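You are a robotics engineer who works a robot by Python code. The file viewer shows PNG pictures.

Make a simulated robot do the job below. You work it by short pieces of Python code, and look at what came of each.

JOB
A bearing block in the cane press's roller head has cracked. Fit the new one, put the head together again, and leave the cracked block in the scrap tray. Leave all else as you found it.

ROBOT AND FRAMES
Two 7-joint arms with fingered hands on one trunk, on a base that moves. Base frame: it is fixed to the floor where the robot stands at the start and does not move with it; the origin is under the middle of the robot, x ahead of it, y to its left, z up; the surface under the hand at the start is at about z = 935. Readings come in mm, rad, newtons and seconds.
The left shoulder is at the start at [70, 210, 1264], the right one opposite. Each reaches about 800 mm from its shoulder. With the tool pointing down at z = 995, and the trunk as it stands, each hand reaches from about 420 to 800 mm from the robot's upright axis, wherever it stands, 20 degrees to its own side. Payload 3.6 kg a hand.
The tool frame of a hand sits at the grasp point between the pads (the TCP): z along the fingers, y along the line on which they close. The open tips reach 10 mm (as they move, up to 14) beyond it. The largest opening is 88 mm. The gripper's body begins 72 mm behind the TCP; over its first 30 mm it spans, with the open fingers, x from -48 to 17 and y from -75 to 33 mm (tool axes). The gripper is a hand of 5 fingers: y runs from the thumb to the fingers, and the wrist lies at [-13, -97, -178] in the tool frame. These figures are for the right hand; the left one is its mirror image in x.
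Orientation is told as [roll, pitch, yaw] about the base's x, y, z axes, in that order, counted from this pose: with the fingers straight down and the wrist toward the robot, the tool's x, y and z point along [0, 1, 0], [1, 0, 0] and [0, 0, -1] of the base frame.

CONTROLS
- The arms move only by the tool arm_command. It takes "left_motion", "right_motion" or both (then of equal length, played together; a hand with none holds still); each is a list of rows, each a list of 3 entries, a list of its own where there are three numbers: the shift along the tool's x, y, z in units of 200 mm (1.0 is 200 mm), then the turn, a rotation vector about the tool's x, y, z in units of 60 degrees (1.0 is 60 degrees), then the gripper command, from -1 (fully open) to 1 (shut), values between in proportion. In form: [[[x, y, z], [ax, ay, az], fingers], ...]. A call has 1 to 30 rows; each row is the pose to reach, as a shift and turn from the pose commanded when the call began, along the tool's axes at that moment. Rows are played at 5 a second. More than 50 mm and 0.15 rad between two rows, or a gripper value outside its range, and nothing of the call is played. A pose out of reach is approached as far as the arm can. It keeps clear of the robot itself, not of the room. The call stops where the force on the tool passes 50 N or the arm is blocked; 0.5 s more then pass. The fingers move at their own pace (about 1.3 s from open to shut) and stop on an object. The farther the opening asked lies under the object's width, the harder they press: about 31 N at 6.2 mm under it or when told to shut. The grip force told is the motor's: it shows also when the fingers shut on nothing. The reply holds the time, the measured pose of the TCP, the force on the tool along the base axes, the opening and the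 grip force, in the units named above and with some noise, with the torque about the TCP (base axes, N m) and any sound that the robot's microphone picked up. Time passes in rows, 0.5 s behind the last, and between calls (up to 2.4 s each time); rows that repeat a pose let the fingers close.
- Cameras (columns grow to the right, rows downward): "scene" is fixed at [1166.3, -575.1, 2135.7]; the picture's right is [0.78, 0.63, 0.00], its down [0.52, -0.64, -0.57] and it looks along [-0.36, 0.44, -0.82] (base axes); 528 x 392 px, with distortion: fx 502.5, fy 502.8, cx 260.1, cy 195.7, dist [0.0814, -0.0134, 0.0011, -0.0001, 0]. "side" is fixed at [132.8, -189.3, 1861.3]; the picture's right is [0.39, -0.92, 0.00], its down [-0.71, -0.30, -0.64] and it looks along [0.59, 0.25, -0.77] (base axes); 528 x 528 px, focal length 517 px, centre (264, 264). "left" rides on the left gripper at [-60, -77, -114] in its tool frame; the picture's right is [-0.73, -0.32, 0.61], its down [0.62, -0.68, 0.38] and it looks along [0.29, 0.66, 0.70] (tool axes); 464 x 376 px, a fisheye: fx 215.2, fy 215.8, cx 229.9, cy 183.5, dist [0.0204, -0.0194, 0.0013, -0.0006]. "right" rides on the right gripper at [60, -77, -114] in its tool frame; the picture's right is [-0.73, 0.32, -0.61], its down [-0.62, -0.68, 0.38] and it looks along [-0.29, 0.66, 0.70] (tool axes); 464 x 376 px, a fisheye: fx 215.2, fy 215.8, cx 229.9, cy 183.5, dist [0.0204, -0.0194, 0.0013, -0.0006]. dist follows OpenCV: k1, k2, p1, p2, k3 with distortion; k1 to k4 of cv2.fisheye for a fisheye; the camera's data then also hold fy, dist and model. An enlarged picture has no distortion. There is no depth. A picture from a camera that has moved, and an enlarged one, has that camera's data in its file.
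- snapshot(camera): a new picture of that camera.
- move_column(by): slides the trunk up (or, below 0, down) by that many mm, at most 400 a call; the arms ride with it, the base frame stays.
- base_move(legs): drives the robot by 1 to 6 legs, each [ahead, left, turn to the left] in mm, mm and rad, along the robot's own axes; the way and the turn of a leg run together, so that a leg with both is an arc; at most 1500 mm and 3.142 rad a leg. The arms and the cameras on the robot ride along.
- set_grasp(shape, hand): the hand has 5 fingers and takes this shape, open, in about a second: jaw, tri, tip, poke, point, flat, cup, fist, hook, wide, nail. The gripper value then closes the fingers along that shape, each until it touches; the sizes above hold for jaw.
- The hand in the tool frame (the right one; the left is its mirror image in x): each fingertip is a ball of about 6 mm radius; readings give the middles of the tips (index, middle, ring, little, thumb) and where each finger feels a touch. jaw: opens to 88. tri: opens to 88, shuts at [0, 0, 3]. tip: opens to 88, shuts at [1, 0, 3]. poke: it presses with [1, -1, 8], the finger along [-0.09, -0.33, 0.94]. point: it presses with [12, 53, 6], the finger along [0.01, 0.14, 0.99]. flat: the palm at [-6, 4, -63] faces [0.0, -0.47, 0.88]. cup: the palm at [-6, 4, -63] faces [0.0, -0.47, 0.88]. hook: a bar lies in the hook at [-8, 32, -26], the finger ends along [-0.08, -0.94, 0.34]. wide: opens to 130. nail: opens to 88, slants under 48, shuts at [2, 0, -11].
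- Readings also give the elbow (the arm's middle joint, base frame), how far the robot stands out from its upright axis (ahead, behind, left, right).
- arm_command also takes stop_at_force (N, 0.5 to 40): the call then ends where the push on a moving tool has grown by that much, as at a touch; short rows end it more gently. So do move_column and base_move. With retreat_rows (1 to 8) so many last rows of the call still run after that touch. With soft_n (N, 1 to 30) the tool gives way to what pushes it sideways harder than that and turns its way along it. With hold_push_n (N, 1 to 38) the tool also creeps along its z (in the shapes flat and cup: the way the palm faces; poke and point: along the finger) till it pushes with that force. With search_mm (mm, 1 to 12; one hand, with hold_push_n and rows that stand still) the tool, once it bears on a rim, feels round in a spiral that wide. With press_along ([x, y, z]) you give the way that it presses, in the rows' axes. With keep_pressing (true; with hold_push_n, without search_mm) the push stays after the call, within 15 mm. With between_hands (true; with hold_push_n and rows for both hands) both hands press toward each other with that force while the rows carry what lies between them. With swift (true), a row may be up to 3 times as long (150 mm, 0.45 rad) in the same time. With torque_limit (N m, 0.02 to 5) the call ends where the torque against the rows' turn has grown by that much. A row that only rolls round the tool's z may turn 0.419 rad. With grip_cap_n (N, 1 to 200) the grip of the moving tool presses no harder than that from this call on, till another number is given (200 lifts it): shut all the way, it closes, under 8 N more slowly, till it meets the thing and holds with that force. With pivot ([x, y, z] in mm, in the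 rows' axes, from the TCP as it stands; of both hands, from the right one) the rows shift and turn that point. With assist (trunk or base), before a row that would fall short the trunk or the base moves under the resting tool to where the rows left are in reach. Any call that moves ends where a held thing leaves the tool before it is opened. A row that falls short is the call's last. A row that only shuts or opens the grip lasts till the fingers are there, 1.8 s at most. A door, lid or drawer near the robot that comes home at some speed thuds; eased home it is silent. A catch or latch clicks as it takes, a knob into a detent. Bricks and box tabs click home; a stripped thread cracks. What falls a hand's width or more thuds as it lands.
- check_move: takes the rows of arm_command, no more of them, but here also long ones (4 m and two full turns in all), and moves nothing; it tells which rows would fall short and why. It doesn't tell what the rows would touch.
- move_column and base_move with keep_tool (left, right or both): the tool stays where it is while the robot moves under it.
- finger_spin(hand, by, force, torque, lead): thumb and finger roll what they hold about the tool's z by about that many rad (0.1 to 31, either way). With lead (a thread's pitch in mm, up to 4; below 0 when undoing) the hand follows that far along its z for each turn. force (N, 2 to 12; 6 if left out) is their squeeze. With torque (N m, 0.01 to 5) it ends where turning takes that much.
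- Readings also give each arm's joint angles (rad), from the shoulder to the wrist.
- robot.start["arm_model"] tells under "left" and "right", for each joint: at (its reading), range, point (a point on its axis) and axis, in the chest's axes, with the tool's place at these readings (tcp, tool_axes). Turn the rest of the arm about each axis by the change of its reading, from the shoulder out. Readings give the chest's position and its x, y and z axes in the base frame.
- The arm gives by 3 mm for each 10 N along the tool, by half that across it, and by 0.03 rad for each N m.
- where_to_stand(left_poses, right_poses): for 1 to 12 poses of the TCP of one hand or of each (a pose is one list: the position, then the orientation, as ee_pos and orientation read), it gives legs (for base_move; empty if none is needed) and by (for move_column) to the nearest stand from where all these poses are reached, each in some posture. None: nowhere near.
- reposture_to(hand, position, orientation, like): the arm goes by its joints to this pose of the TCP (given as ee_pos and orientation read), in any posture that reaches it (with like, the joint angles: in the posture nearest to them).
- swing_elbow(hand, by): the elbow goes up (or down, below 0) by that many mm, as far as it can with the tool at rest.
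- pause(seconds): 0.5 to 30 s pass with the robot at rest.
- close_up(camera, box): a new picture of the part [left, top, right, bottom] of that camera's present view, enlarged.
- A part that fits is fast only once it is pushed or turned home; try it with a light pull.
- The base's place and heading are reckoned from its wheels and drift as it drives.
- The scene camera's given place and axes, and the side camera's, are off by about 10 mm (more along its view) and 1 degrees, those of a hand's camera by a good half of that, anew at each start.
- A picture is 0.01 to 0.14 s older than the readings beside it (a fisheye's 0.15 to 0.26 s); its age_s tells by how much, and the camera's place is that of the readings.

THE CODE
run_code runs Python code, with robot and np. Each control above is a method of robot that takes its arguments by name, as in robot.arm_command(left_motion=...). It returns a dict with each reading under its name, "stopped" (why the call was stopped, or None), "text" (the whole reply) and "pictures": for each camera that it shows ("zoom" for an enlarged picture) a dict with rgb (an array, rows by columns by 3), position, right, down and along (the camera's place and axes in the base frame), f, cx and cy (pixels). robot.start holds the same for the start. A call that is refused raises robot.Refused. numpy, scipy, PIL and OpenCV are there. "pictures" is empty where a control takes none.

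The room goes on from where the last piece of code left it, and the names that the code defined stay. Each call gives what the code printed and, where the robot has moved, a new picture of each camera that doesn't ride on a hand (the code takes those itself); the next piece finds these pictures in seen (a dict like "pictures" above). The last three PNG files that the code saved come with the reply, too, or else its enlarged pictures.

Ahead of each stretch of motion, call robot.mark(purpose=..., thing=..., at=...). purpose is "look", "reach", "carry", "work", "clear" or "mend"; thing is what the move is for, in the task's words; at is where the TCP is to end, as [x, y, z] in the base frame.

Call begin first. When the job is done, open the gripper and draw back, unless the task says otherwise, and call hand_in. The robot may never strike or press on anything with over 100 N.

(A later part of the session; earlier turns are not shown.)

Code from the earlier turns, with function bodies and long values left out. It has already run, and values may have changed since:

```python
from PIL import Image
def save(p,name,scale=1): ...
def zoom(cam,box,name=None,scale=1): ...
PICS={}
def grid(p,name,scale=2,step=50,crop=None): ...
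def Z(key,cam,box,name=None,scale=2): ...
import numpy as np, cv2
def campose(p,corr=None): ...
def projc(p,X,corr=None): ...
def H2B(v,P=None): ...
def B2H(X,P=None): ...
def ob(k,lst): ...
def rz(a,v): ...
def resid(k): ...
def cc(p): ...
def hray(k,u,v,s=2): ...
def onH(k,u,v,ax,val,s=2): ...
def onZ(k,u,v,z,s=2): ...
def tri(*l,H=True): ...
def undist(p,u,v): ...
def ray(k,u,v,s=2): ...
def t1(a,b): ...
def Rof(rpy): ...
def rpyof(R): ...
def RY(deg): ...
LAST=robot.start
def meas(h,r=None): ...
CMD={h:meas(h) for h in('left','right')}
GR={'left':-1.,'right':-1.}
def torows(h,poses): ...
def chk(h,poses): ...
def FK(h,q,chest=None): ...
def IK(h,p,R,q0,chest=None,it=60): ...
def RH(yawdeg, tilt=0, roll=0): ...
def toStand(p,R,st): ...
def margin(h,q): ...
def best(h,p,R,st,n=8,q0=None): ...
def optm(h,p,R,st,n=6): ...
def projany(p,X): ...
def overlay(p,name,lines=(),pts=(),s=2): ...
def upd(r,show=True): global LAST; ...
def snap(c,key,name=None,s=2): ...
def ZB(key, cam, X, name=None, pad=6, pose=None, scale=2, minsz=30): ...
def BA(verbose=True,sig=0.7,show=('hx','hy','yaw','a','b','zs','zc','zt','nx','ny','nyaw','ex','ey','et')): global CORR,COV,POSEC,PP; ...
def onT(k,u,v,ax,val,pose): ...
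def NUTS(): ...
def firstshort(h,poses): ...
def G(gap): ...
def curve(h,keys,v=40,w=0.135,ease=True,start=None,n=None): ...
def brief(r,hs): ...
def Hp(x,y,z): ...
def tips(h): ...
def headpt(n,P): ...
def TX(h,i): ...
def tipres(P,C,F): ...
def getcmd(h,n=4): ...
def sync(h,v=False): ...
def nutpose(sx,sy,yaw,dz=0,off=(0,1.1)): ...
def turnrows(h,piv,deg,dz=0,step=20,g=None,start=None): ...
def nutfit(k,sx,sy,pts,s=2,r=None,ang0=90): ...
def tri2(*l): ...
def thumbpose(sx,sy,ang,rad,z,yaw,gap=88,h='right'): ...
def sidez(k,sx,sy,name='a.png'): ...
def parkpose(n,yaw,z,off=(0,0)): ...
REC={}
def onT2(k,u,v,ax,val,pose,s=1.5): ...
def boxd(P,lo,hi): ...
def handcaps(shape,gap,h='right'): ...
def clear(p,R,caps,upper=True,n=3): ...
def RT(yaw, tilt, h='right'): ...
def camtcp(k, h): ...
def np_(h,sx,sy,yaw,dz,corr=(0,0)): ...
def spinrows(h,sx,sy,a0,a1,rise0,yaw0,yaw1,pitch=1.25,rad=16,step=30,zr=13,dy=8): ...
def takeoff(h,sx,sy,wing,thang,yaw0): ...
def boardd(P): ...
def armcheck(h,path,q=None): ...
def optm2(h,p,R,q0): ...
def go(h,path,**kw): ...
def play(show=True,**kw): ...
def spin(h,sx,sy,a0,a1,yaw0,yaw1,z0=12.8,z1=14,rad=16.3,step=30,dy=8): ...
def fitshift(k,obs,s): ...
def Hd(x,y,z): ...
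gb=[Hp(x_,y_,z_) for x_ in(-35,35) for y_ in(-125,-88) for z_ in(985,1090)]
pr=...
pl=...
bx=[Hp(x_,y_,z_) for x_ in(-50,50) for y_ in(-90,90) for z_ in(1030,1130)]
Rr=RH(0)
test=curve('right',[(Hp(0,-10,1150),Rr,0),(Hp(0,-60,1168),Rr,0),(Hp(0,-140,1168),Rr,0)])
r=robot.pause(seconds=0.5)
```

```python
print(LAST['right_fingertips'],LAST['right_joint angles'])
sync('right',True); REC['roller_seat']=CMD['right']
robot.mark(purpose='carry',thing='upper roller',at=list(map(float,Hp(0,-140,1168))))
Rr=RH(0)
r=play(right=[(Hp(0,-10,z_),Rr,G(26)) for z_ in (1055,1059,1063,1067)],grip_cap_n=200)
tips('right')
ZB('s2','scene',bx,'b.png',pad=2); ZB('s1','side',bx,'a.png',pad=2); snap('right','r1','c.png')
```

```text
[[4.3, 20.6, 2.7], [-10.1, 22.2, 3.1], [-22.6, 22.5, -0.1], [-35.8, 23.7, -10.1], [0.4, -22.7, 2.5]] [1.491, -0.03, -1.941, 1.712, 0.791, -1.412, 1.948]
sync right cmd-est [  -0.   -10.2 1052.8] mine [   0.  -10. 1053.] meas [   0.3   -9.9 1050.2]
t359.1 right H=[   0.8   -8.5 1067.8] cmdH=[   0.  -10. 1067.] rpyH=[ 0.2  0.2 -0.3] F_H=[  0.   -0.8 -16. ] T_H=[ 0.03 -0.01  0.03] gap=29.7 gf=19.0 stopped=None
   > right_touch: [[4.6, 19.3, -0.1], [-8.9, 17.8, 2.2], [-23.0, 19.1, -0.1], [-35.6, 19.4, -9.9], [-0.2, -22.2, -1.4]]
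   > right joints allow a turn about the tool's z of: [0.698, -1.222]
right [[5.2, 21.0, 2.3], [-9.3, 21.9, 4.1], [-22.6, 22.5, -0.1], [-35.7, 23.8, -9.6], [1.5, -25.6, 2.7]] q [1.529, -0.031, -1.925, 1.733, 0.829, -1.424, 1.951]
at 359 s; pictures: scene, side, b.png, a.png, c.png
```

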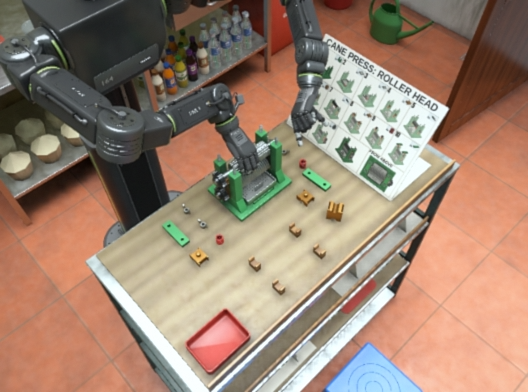

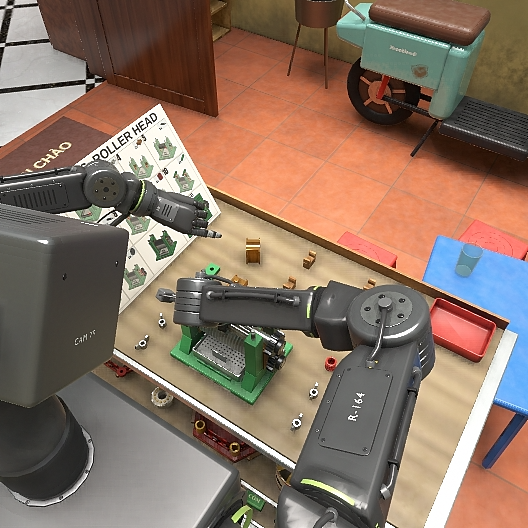

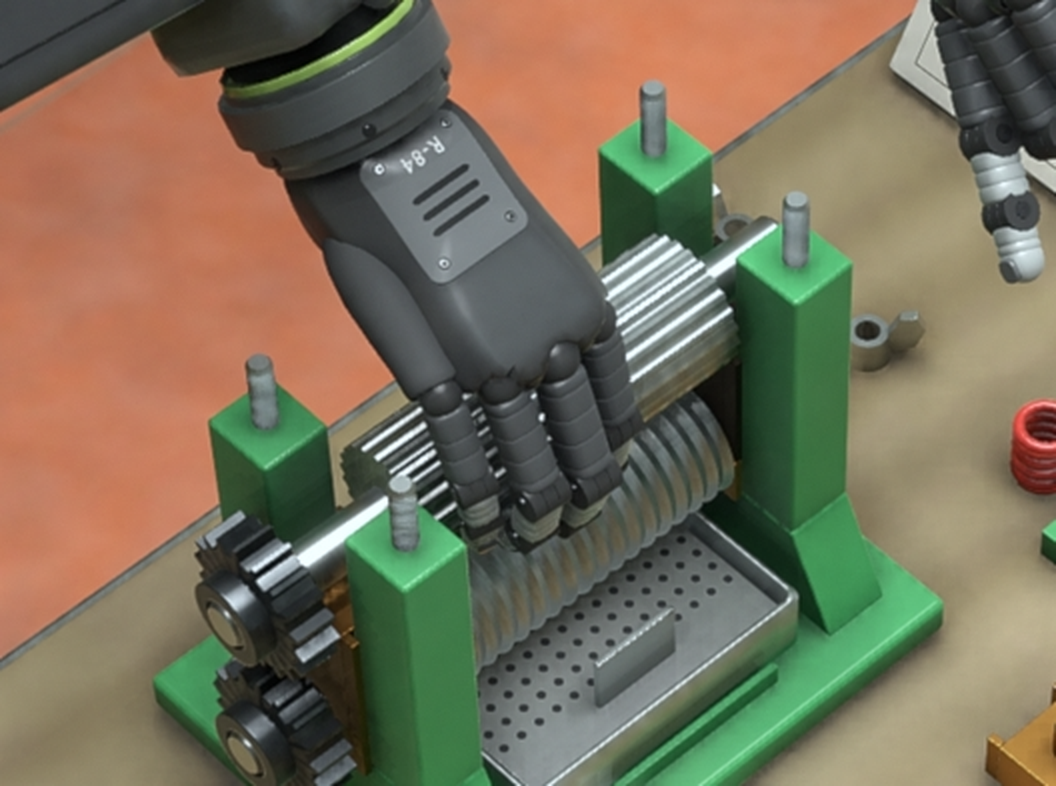

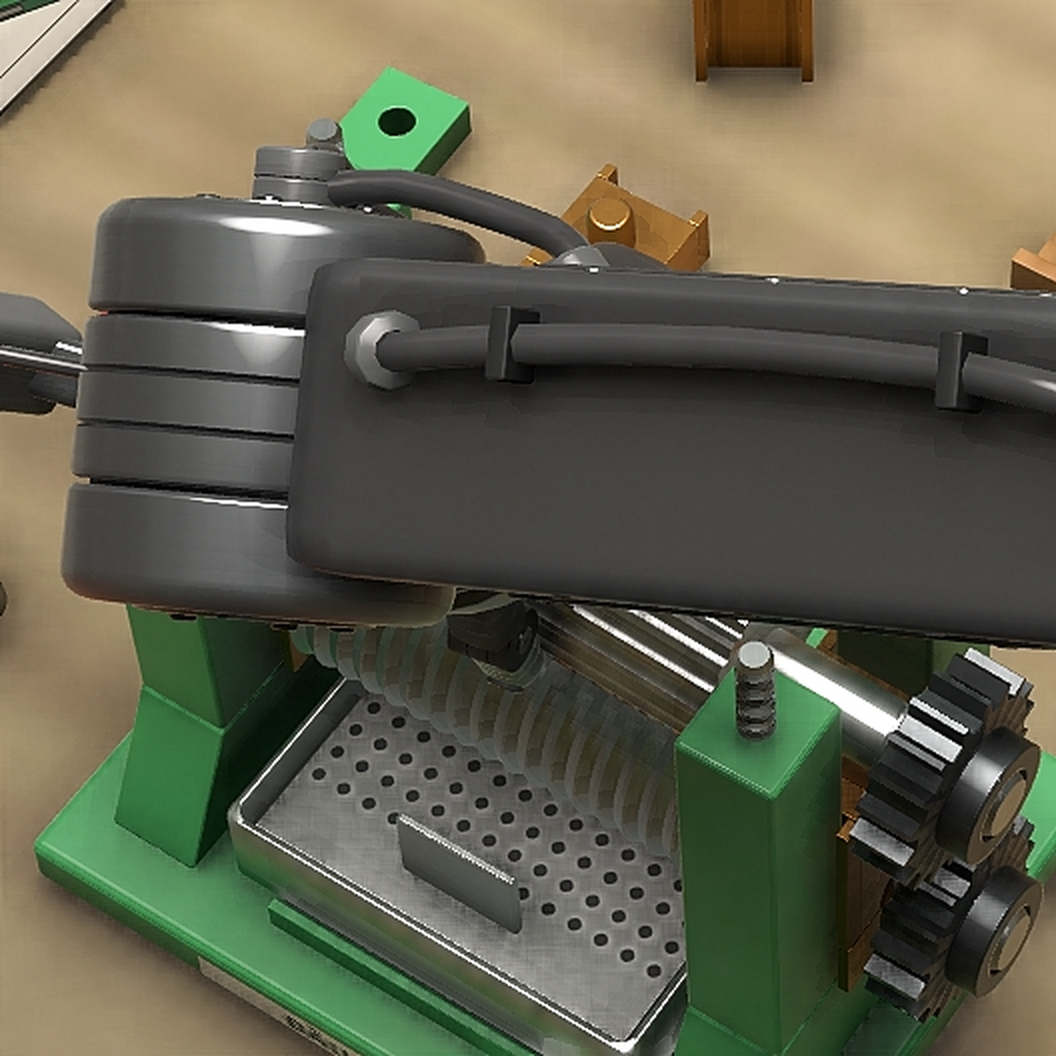

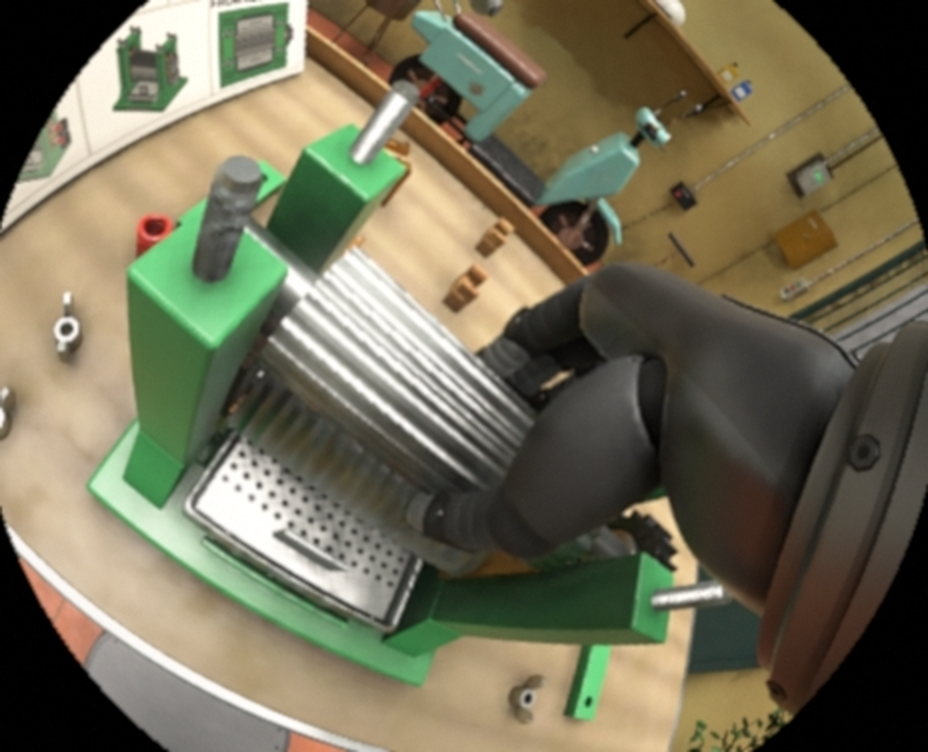

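```python
sync('right',True); Rr=RH(0)
path=curve('right',[(Hp(0,-10,1110),Rr,G(24),12),(Hp(0,-11,1146),Rr,G(24),14),(Hp(0,-50,1166),Rr,G(24),20),(Hp(0,-140,1168),Rr,G(24),22)])
print(len(path),[tuple(B2H(k_[0]).round(0)) for k_ in path])
r=go('right',path,grip_cap_n=200)
tips('right')
bx=[Hp(x_,y_,z_) for x_ in(-50,50) for y_ in(-250,95) for z_ in(1010,1200)]
ZB('s2','scene',bx,'b.png',pad=2); ZB('s1','side',[Hp(x_,y_,z_) for x_ in(-45,45) for y_ in(45,100) for z_ in(1000,1130)],'a.png',pad=2); snap('left','l1','c.png')
```

```text
sync right cmd-est [   0.    -9.8 1067.1] mine [   0.  -10. 1067.] meas [   0.8   -8.5 1067.8]
14 [(0.0, -10.0, 1072.0), (0.0, -10.0, 1083.0), (0.0, -10.0, 1095.0), (0.0, -10.0, 1107.0), (-0.0, -10.0, 1120.0), (-0.0, -10.0, 1135.0), (-0.0, -11.0, 1147.0), (0.0, -24.0, 1158.0), (-0.0, -46.0, 1166.0), (0.0, -65.0, 1167.0), (0.0, -85.0, 1167.0), (0.0, -106.0, 1168.0), (0.0, -128.0, 1168.0), (0.0, -140.0, 1168.0)]
t360.9 right H=[  -0.1   -8.1 1120.5] cmdH=[  -0.5   -8.4 1120. ] rpyH=[-0.2 -0.4 -0.2] F_H=[ 0.  -0.3 -0.3] T_H=[ 0.    0.   -0.02] gap=23.6 gf=0.1 stopped=stopped in row 7 (right hand): the held thing left the tool; the commanded pose is now the measured one
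   > right joints allow a turn about the tool's z of: [0.698, -1.222]
   > stopped in row 7 (right hand): the held thing left the tool; the commanded pose is now the measured one
right [[4.9, 18.1, 2.2], [-9.0, 17.7, 2.6], [-24.2, 19.8, 1.1], [-36.3, 20.0, -9.9], [0.2, -17.8, 3.7]] q [1.676, -0.031, -1.895, 1.784, 0.963, -1.431, 1.95]
at 361 s; pictures: scene, side, b.png, a.png, c.png
```

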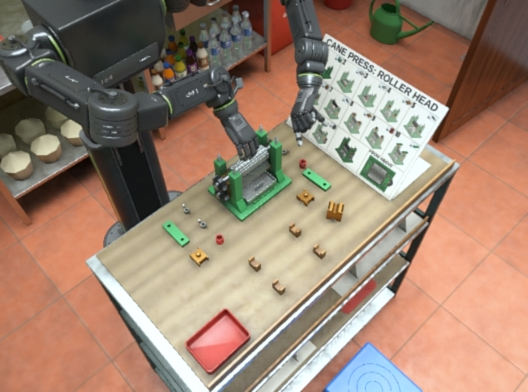

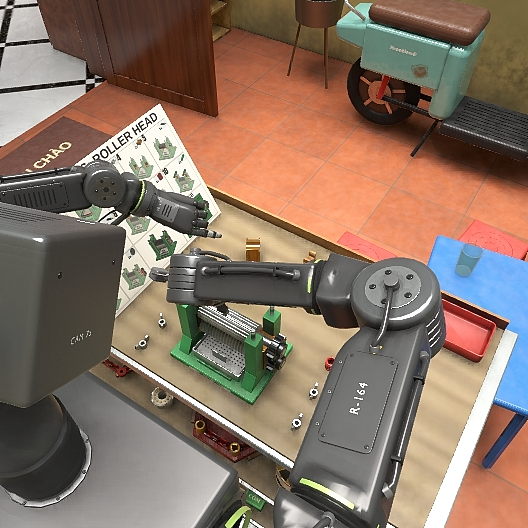

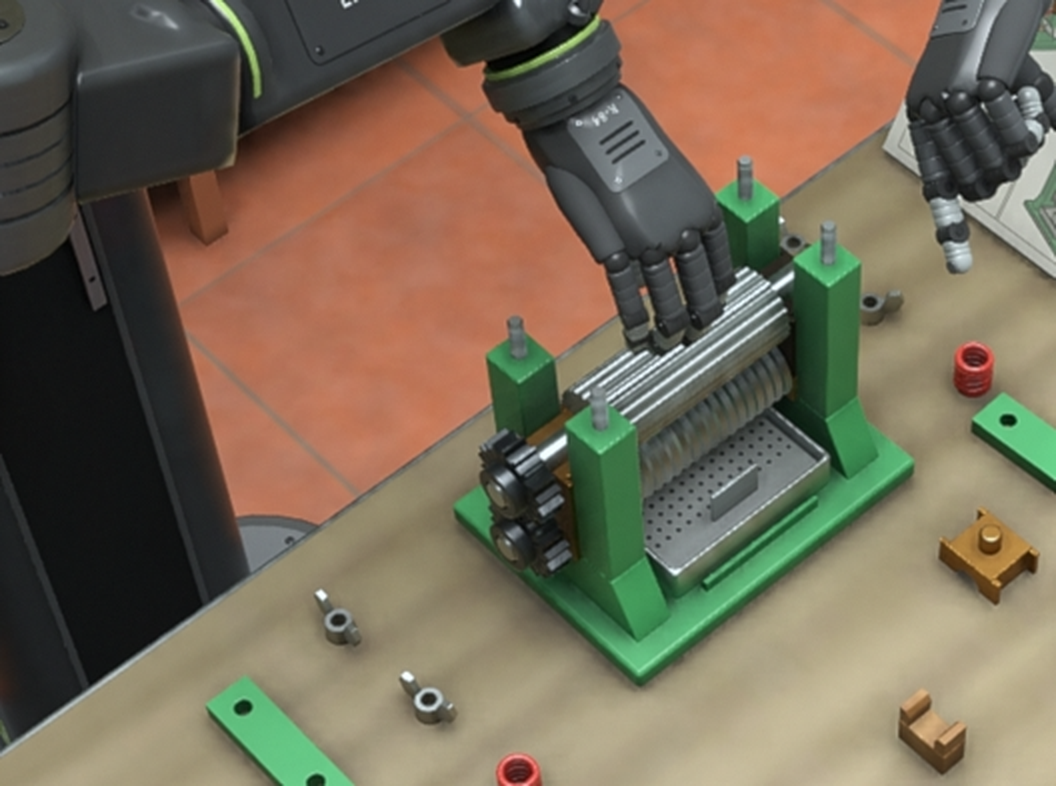

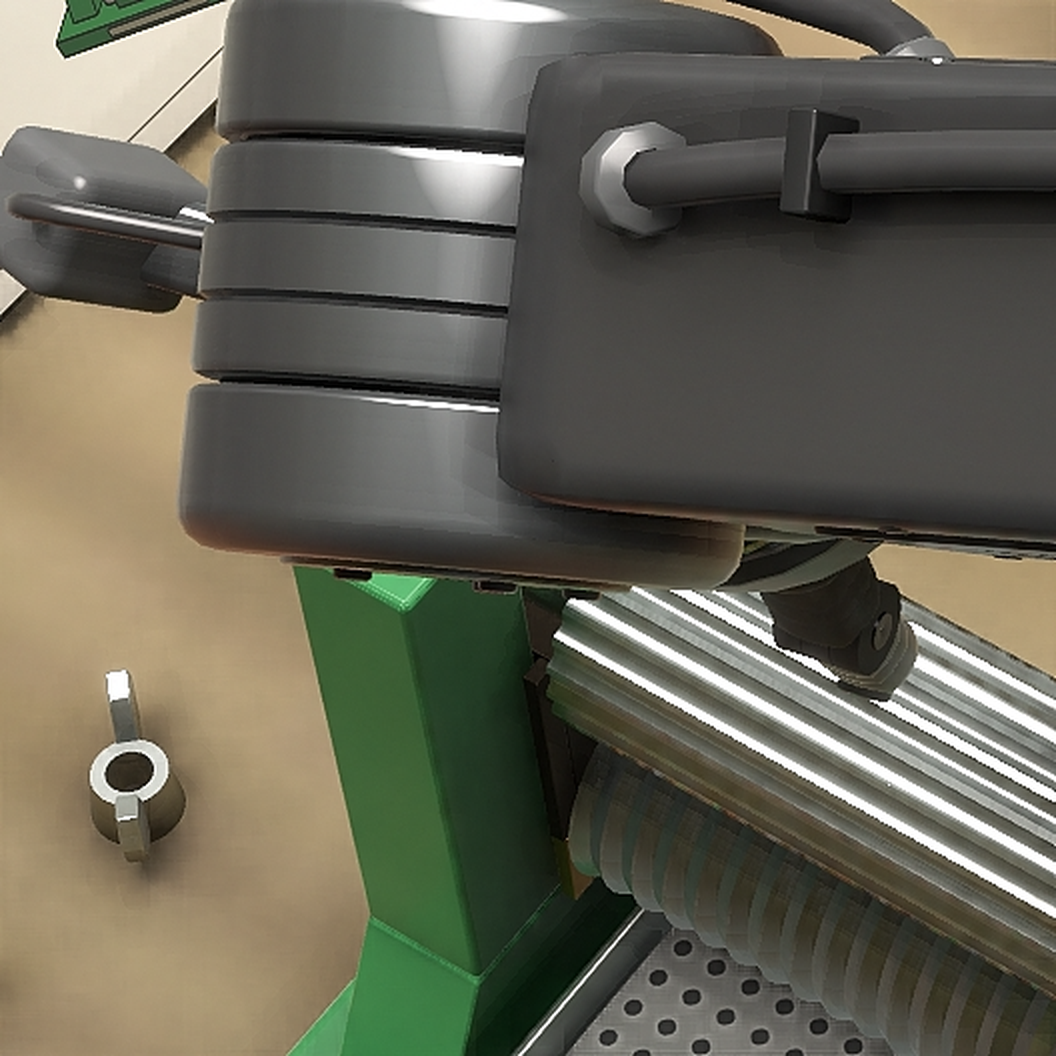

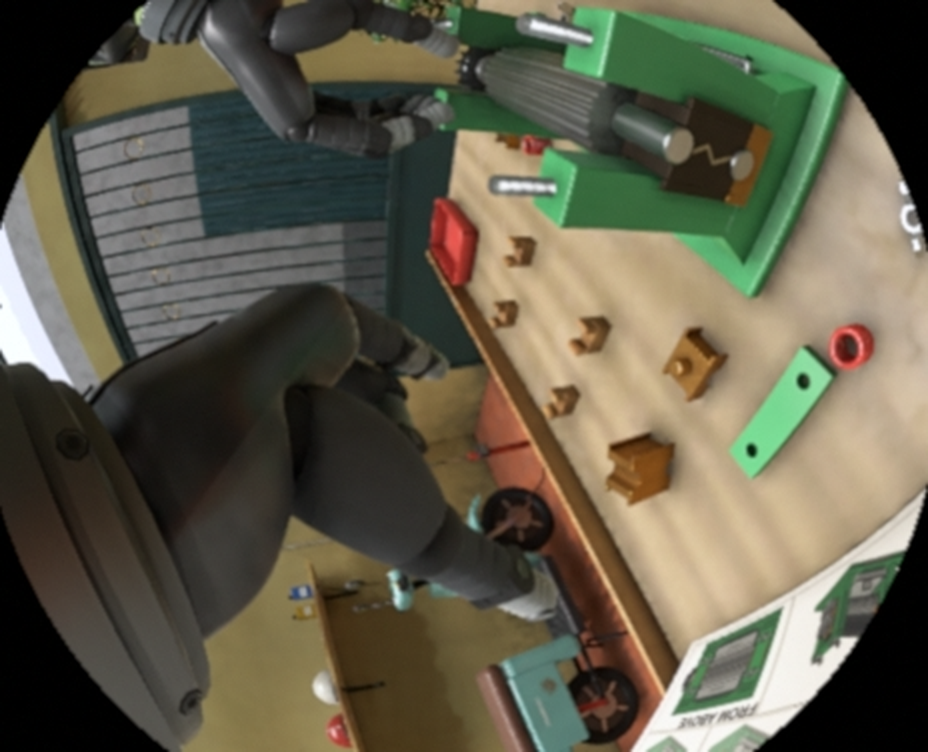

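```python
print(r['text'])
ZB('gear1_side','side',gb,'a.png',pad=2); ZB('gear1_scene','scene',gb,'b.png',pad=2)
ZB('l2','left',[Hp(x_,y_,z_) for x_ in(-25,25) for y_ in(55,95) for z_ in(1000,1085)],'c.png',pad=2)
```

```text
t: 360.9
left_ee_pos: [715.4, 213.9, 1148.5]
left_orientation: [0.734, 0.001, -1.73]
left_force: [1.0, -0.1, -0.4]
left_ft_torque: [-0.01, -0.01, 0.01]
left_finger_gap: 87.2
left_gripper_force: 0.1
left_shape: tip
left_fingertips: [[0.0, 48.8, 1.8], [7.0, -3.2, -39.7], [21.2, -6.4, -46.3], [30.0, -6.8, -51.7], [0.5, -49.7, 1.0]]
left_joint angles: [1.171, 1.286, -1.36, 1.887, 1.782, -0.552, -1.452]
left_elbow: [389.6, 502.3, 1336.0]
right_ee_pos: [592.4, 84.4, 1120.5]
right_orientation: [-0.003, -0.007, -0.16]
right_force: [0.0, -0.3, -0.3]
right_ft_torque: [0.0, 0.0, -0.02]
right_finger_gap: 23.6
right_gripper_force: 0.1
right_shape: jaw
right_fingertips: [[4.9, 18.1, 2.2], [-9.0, 17.7, 2.6], [-24.2, 19.8, 1.1], [-36.3, 20.0, -9.9], [0.2, -17.8, 3.7]]
right_joint angles: [1.676, -0.031, -1.895, 1.784, 0.963, -1.431, 1.95]
right_elbow: [478.1, -190.4, 1397.0]
right joints allow a turn about the tool's z of: [0.698, -1.222]
trunk travel left (down, up): [-903.0, 37.0]
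robot x, y, heading: [133.7, 44.3, -0.163]
stands out: [560.0, 267.0, 566.0, 267.0]
chest position: [138.8, 43.7, 1372.8]
chest axes: [[0.987, -0.1605, -0.0031], [0.1605, 0.987, -0.0018], [0.0034, 0.0013, 1.0]]
stopped in row 7 (right hand): the held thing left the tool; the commanded pose is now the measured one
at 361 s; pictures: a.png, b.png, c.png
```

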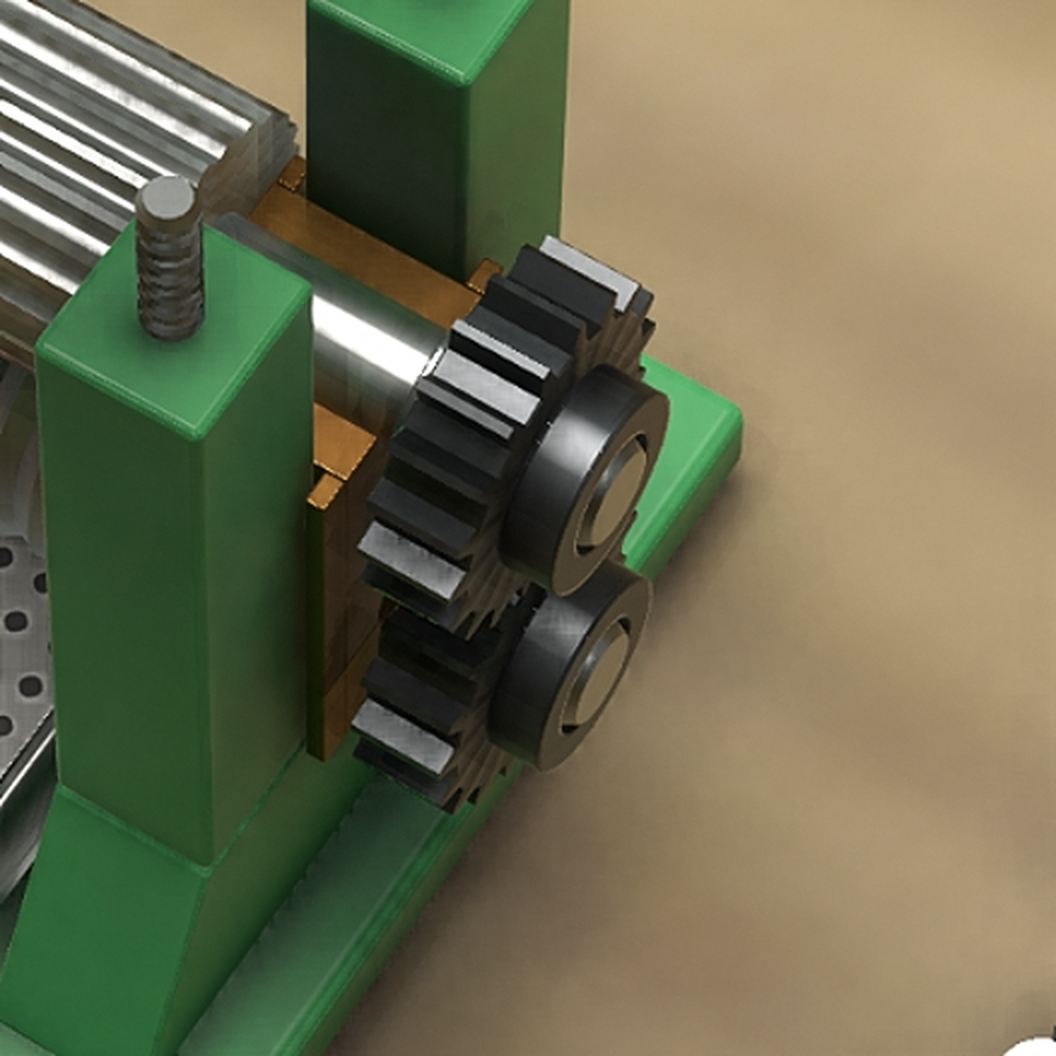

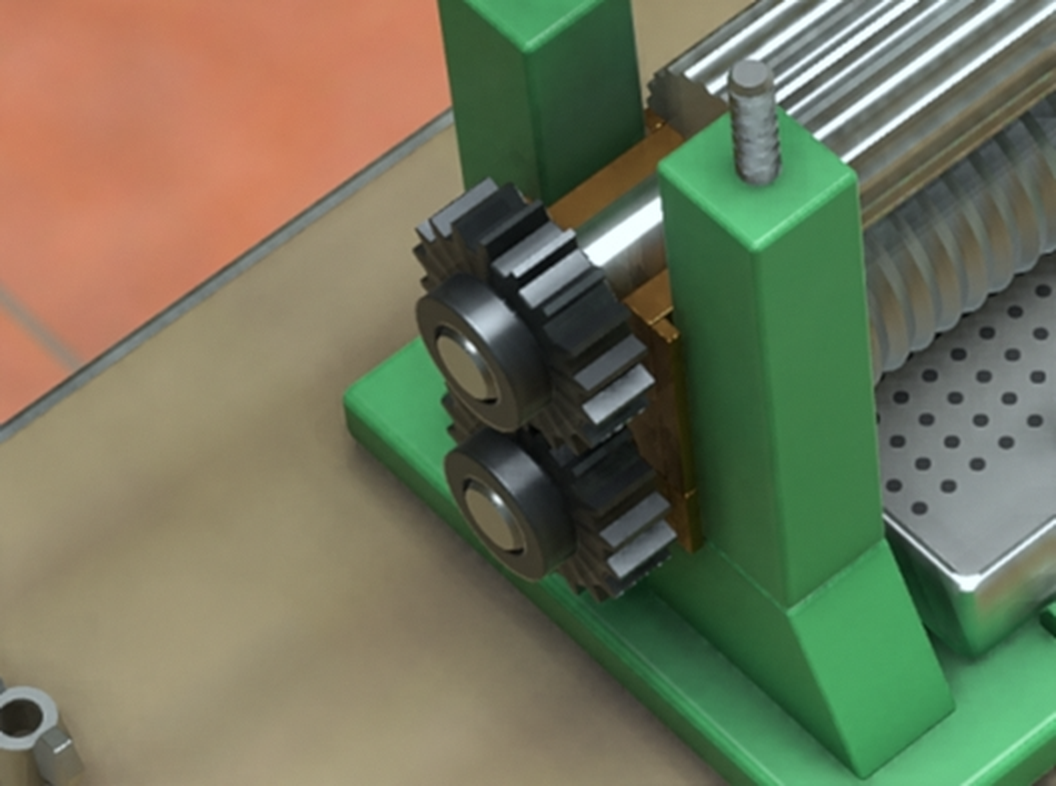

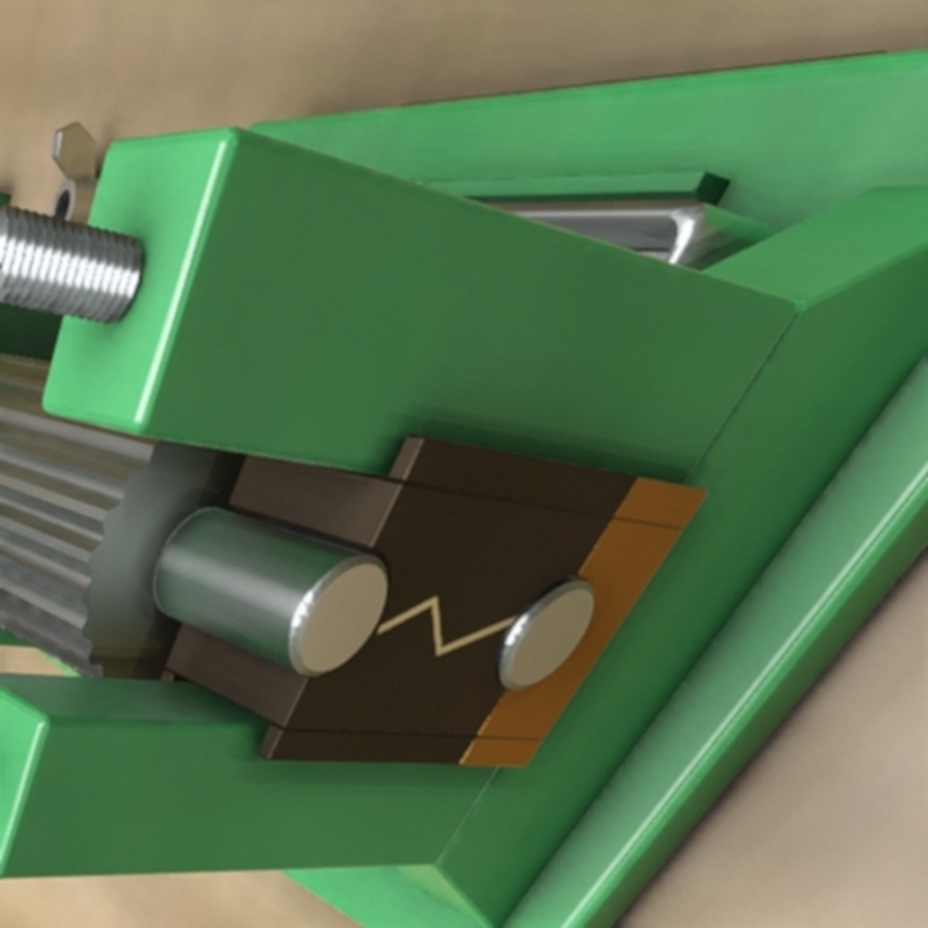

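```python
qr=np.array(LAST['right_joint angles'])
for tl in (-10,0,10,20):
    print(tl,optm2('right',Hp(0,-10,1051),RH(0,tl),qr),optm2('right',Hp(0,-10,1150),RH(0,tl),qr)[:3],optm2('right',Hp(0,-140,1168),RH(0,tl),qr)[:3])
for tl in (-10,0,10,20):
    ps=curve('right',[(Hp(0,-10,1090),RH(0,tl),0),(Hp(0,-10,1051),RH(0,tl),0),(Hp(0,-10,1150),RH(0,tl),0),(Hp(0,-140,1168),RH(0,tl),0)])
    print(tl,chk('right',ps)[:200],clear(Hp(0,-10,1051),RH(0,tl),handcaps('jaw',66,'right'),n=4))
```

```text
-10 (0.0, 0.28, 2, array([ 1.7 , -0.12, -2.13,  1.61,  1.17, -1.1 ,  1.92]), array([ -74., -271., 1398.])) (0.0, 0.3, 2) (0.0, 0.39, 3)
0 (0.0, 0.23, 2, array([ 1.73, -0.17, -2.19,  1.69,  0.98, -1.17,  2.14]), array([ -78., -256., 1405.])) (0.0, 0.26, 2) (0.0, 0.34, 3)
10 (0.0, 0.15, 2, array([ 1.76, -0.26, -2.27,  1.75,  0.84, -1.26,  2.34]), array([ -86., -233., 1409.])) (0.0, 0.18, 2) (0.0, 0.26, 3)
20 (0.1, 0.03, 6, array([ 1.77, -0.36, -2.36,  1.77,  0.75, -1.38,  2.52]), array([ -97., -204., 1408.])) (0.0, 0.09, 2) (0.0, 0.15, 3)
-10 every row is in reach
right fingertips at the last pose, as now bent (base frame): [[590.0, -44.0, 1162.0], [588.0, -58.0, 1162.0], [586.0, -73.0, 1164.0], [587.0, -85.0, 1174.0], [553.0, -43.0, 1168. [('thumb2-roller', 5.9), ('thumb-roller', 6.6), ('little-post', 8.1), ('thenar-roller', 10.8)]
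0 every row is in reach
right fingertips at the last pose, as now bent (base frame): [[591.0, -44.0, 1165.0], [588.0, -58.0, 1165.0], [587.0, -73.0, 1167.0], [586.0, -85.0, 1178.0], [553.0, -43.0, 1165. [('thumb2-roller', 7.3), ('thumb-roller', 8.0), ('little-post', 8.3), ('little-roller', 9.9)]
10 every row is in reach
right fingertips at the last pose, as now bent (base frame): [[591.0, -44.0, 1168.0], [589.0, -58.0, 1168.0], [587.0, -73.0, 1170.0], [584.0, -84.0, 1181.0], [554.0, -43.0, 1162. [('little-roller', 8.5), ('thumb2-roller', 8.6), ('little-post', 8.7), ('ring-roller', 8.8)]
20 every row is in reach
right fingertips at the last pose, as now bent (base frame): [[590.0, -44.0, 1171.0], [588.0, -58.0, 1171.0], [586.0, -73.0, 1173.0], [581.0, -84.0, 1184.0], [555.0, -43.0, 1159. [('little-roller', 7.2), ('ring-roller', 7.4), ('index2-roller', 8.1), ('index-roller', 8.1)]
at 361 s; pictures: scene, side
```

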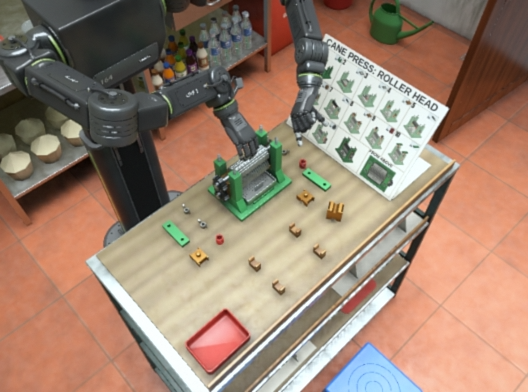

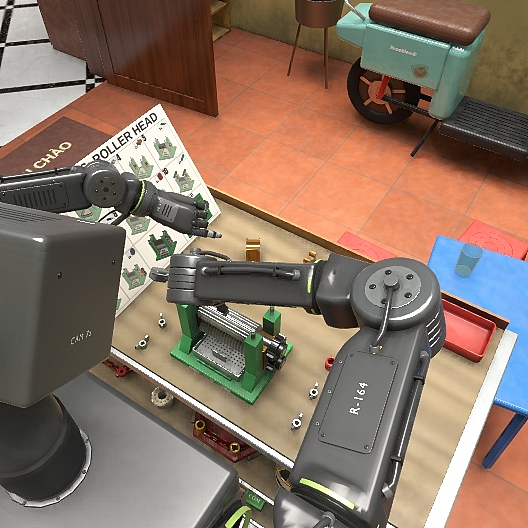

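```python
sync('right'); Rr=RH(0,-4)
robot.mark(purpose='mend',thing='upper roller',at=list(map(float,Hp(0,-10.5,1051))))
path=[(Hp(0,y_,z_),RH(0,t_),G(68)) for y_,z_,t_ in ((-8.5,1118,-.5),(-9,1113,-1.5),(-9.5,1105,-3),(-10,1094,-4),(-10.5,1080,-4),(-10.5,1066,-4),(-10.5,1056,-4),(-10.5,1051,-4))]
r=go('right',path,grip_cap_n=200)
if not r['stopped'] and abs(r['right_force'][2])<3:
    sync('right',True); REC['roller_seat']=CMD['right']
    r=play(right=[(CMD['right'][0],CMD['right'][1],1.0)]*2,grip_cap_n=200); tips('right')
bx=[Hp(x_,y_,z_) for x_ in(-50,50) for y_ in(-125,90) for z_ in(1030,1130)]
ZB('s2','scene',bx,'b.png',pad=2); snap('right','r1','c.png'); ZB('l2','left',[Hp(x_,y_,z_) for x_ in(-45,45) for y_ in(-40,60) for z_ in(1030,1130)],'a.png',pad=2)
```

```text
t363.0 right H=[  -0.1   -8.4 1052.6] cmdH=[   0.   -10.5 1051. ] rpyH=[ 0.2  4.  -0.3] F_H=[-0.4  0.2  0.6] T_H=[-0.02  0.02  0.01] gap=69.3 gf=0.0 stopped=None
   > right joints allow a turn about the tool's z of: [0.698, -1.222]
sync right cmd-est [   0.3  -10.2 1051.1] mine [   0.   -10.5 1051. ] meas [  -0.1   -8.4 1052.6]
t365.4 right H=[   1.6   -9.8 1048.5] cmdH=[   0.3  -10.2 1051.1] rpyH=[-0.   4.1  0.1] F_H=[-0.2 -2.4 -0.3] T_H=[-0.14 -0.04  0.06] gap=26.4 gf=30.7 stopped=None
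   > left_mean force: [-0.11, 0.28, 0.16]
   > right_mean force: [0.42, -0.3, 0.25]
   > right_touch: [[9.6, 17.6, 0.7], [-9.6, 16.9, 0.6], [-22.9, 18.1, -2.8], [-34.6, 19.9, -9.9], [1.1, -21.3, -2.9]]
   > right joints allow a turn about the tool's z of: [0.698, -1.222]
right [[9.7, 18.9, 3.0], [-8.7, 19.7, 3.1], [-22.4, 22.2, -0.5], [-35.3, 23.7, -10.8], [1.4, -23.3, 1.7]] q [1.48, -0.026, -1.932, 1.67, 0.853, -1.368, 1.894]
at 365 s; pictures: scene, side, b.png, c.png, a.png
```

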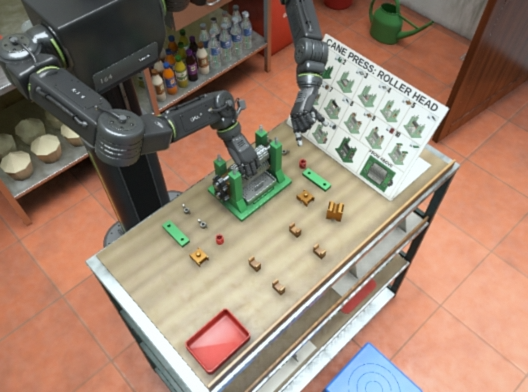

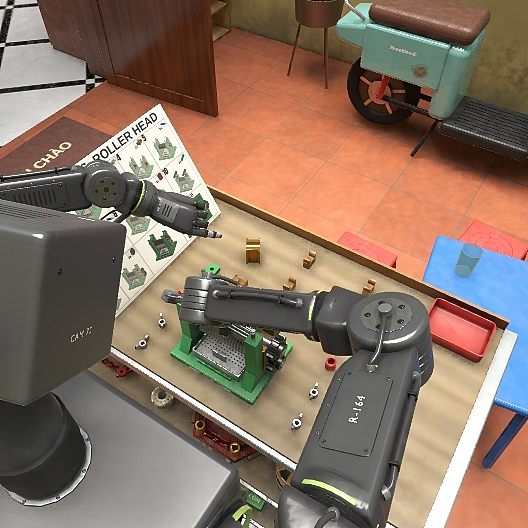

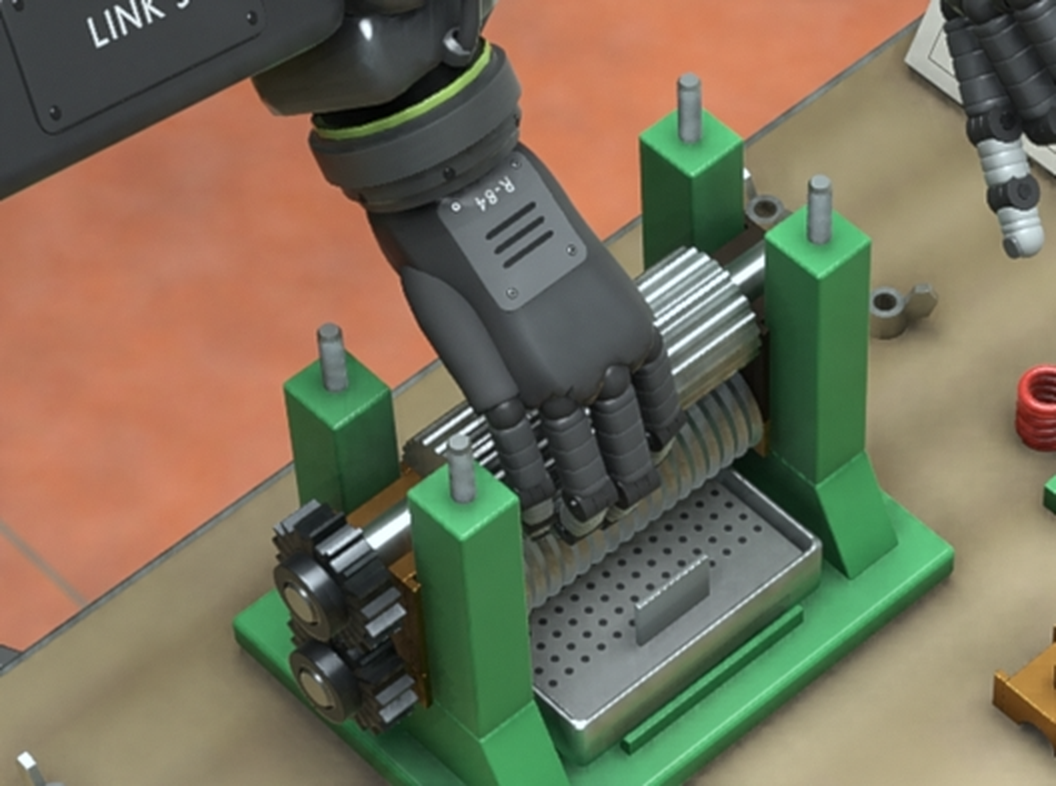

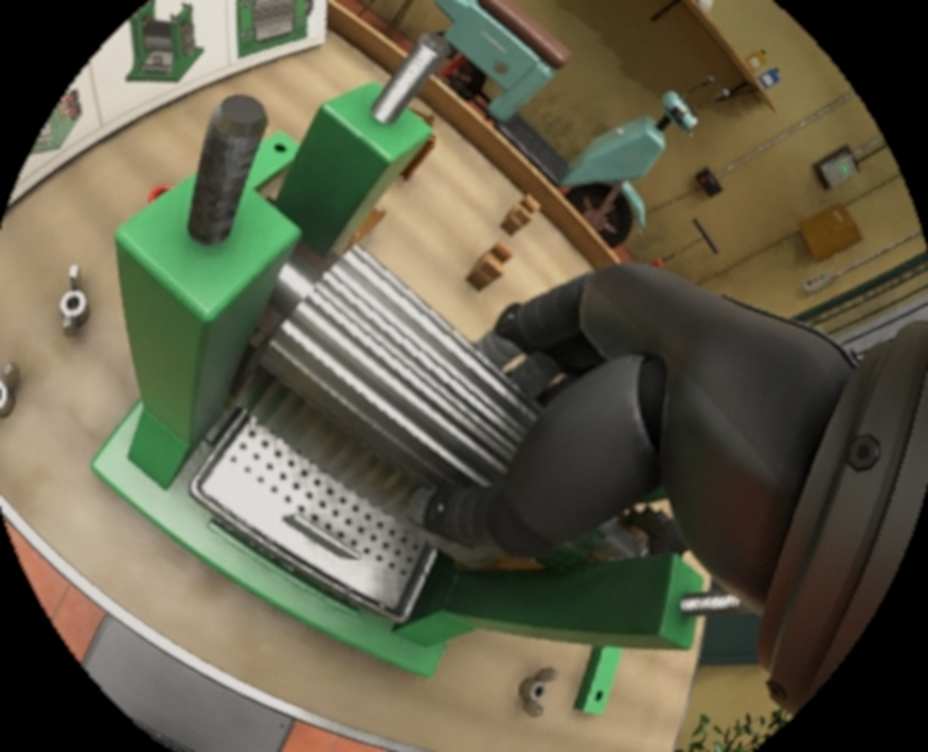

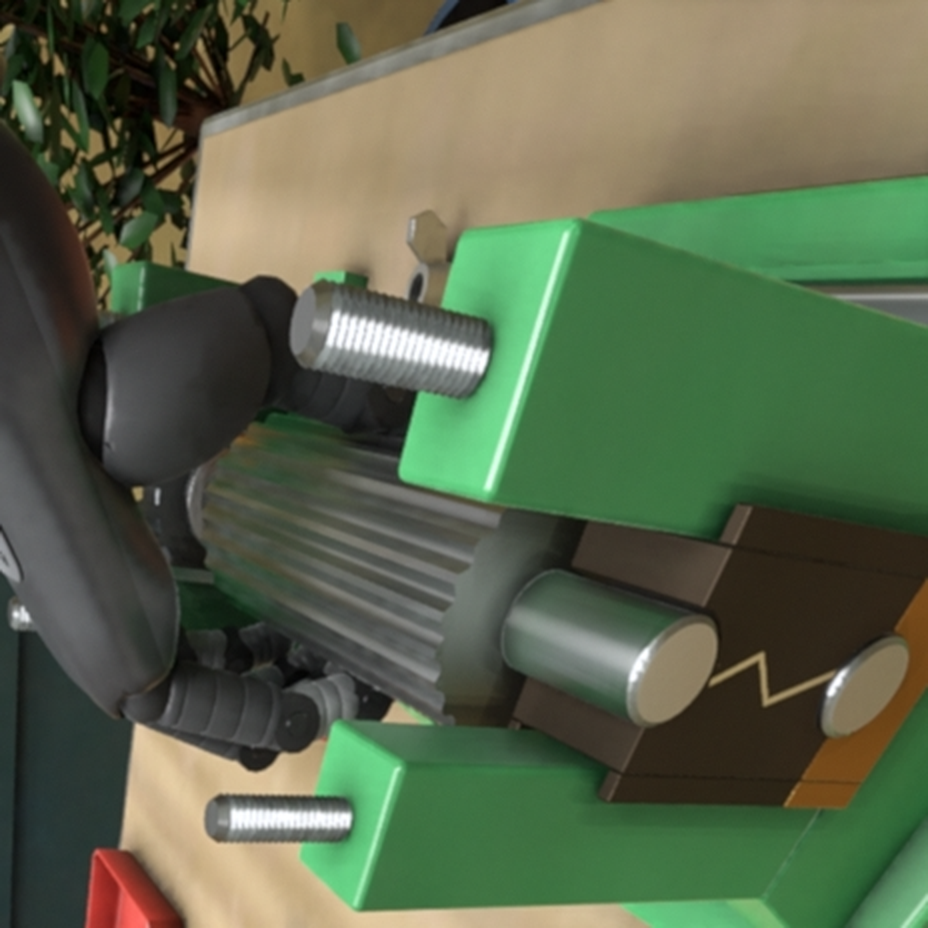

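```python
sync('right'); p0=B2H(CMD['right'][0]); Rr=RH(0,-4)
robot.mark(purpose='carry',thing='upper roller',at=list(map(float,Hp(0,-140,1168))))
r=play(right=[(Hp(0,-10.2,z_),Rr,1.0) for z_ in (1053,1057,1063,1070,1075)],grip_cap_n=200)
tips('right'); snap('right','ra','c.png')
ZB('s2','scene',bx,'b.png',pad=2)
```

```text
t367.0 right H=[   0.1  -10.4 1074.1] cmdH=[  -0.   -10.2 1075. ] rpyH=[ 0.2  4.1 -0. ] F_H=[ -0.8   0.3 -15.9] T_H=[0.08 0.   0.01] gap=24.1 gf=31.4 stopped=None
   > right_touch: [[7.4, 19.1, -0.8], [-8.9, 17.3, 1.5], [-23.1, 18.4, -0.7], [-33.4, 17.6, -9.5], [1.6, -20.5, -3.5]]
   > right joints allow a turn about the tool's z of: [0.698, -1.222]
right [[7.8, 18.9, 3.3], [-9.1, 20.1, 4.1], [-22.4, 22.2, -0.5], [-33.8, 22.0, -10.4], [2.2, -21.9, 2.1]] q [1.552, -0.017, -1.909, 1.714, 0.918, -1.381, 1.899]
at 367 s; pictures: scene, side, c.png, b.png
```

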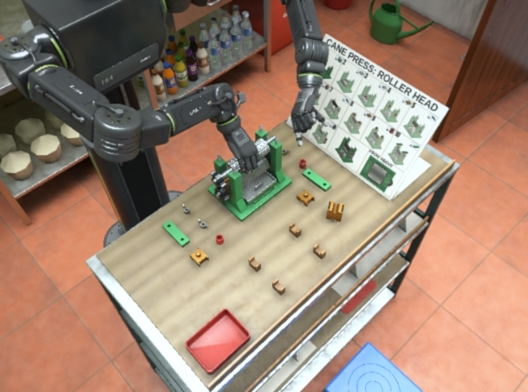

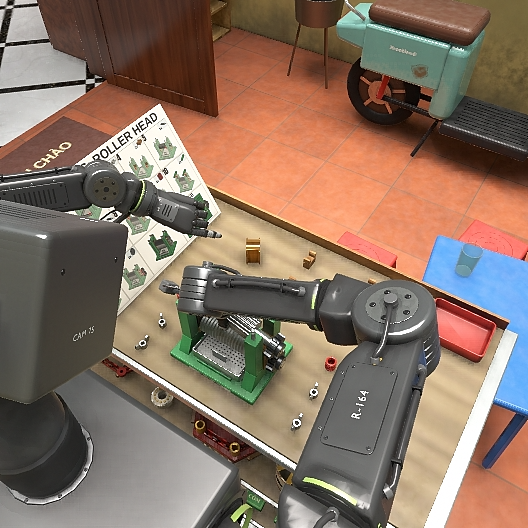

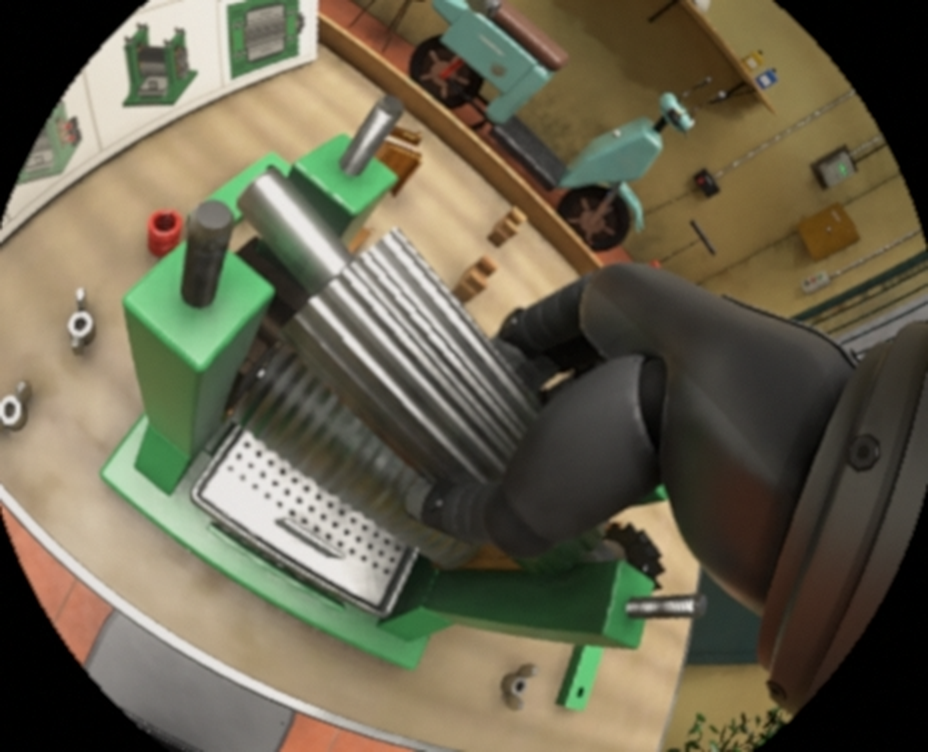

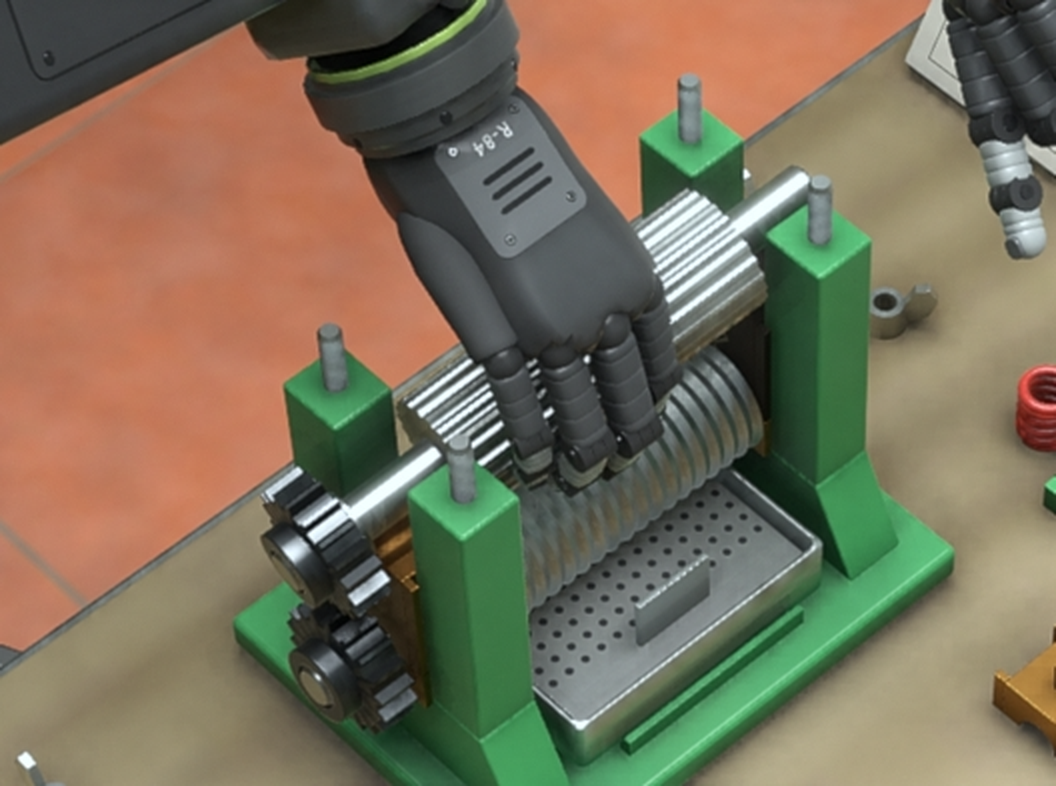

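```python
r=robot.snapshot(camera='right'); print([k_ for k_ in r.keys()][:40])
snap('right','rb')
A_=np.asarray(PICS['ra']['rgb']).astype(float); B_=np.asarray(PICS['rb']['rgb']).astype(float)
im=np.hstack([A_[100:300,110:310],B_[100:300,110:310]]).astype(np.uint8)
Image.fromarray(im).resize((1600,800),Image.LANCZOS).save('a.png')
print(r['text'])
```

```text
['stopped', 'text', 'taken', 'pictures']
taken
at 367 s; pictures: a.png
```

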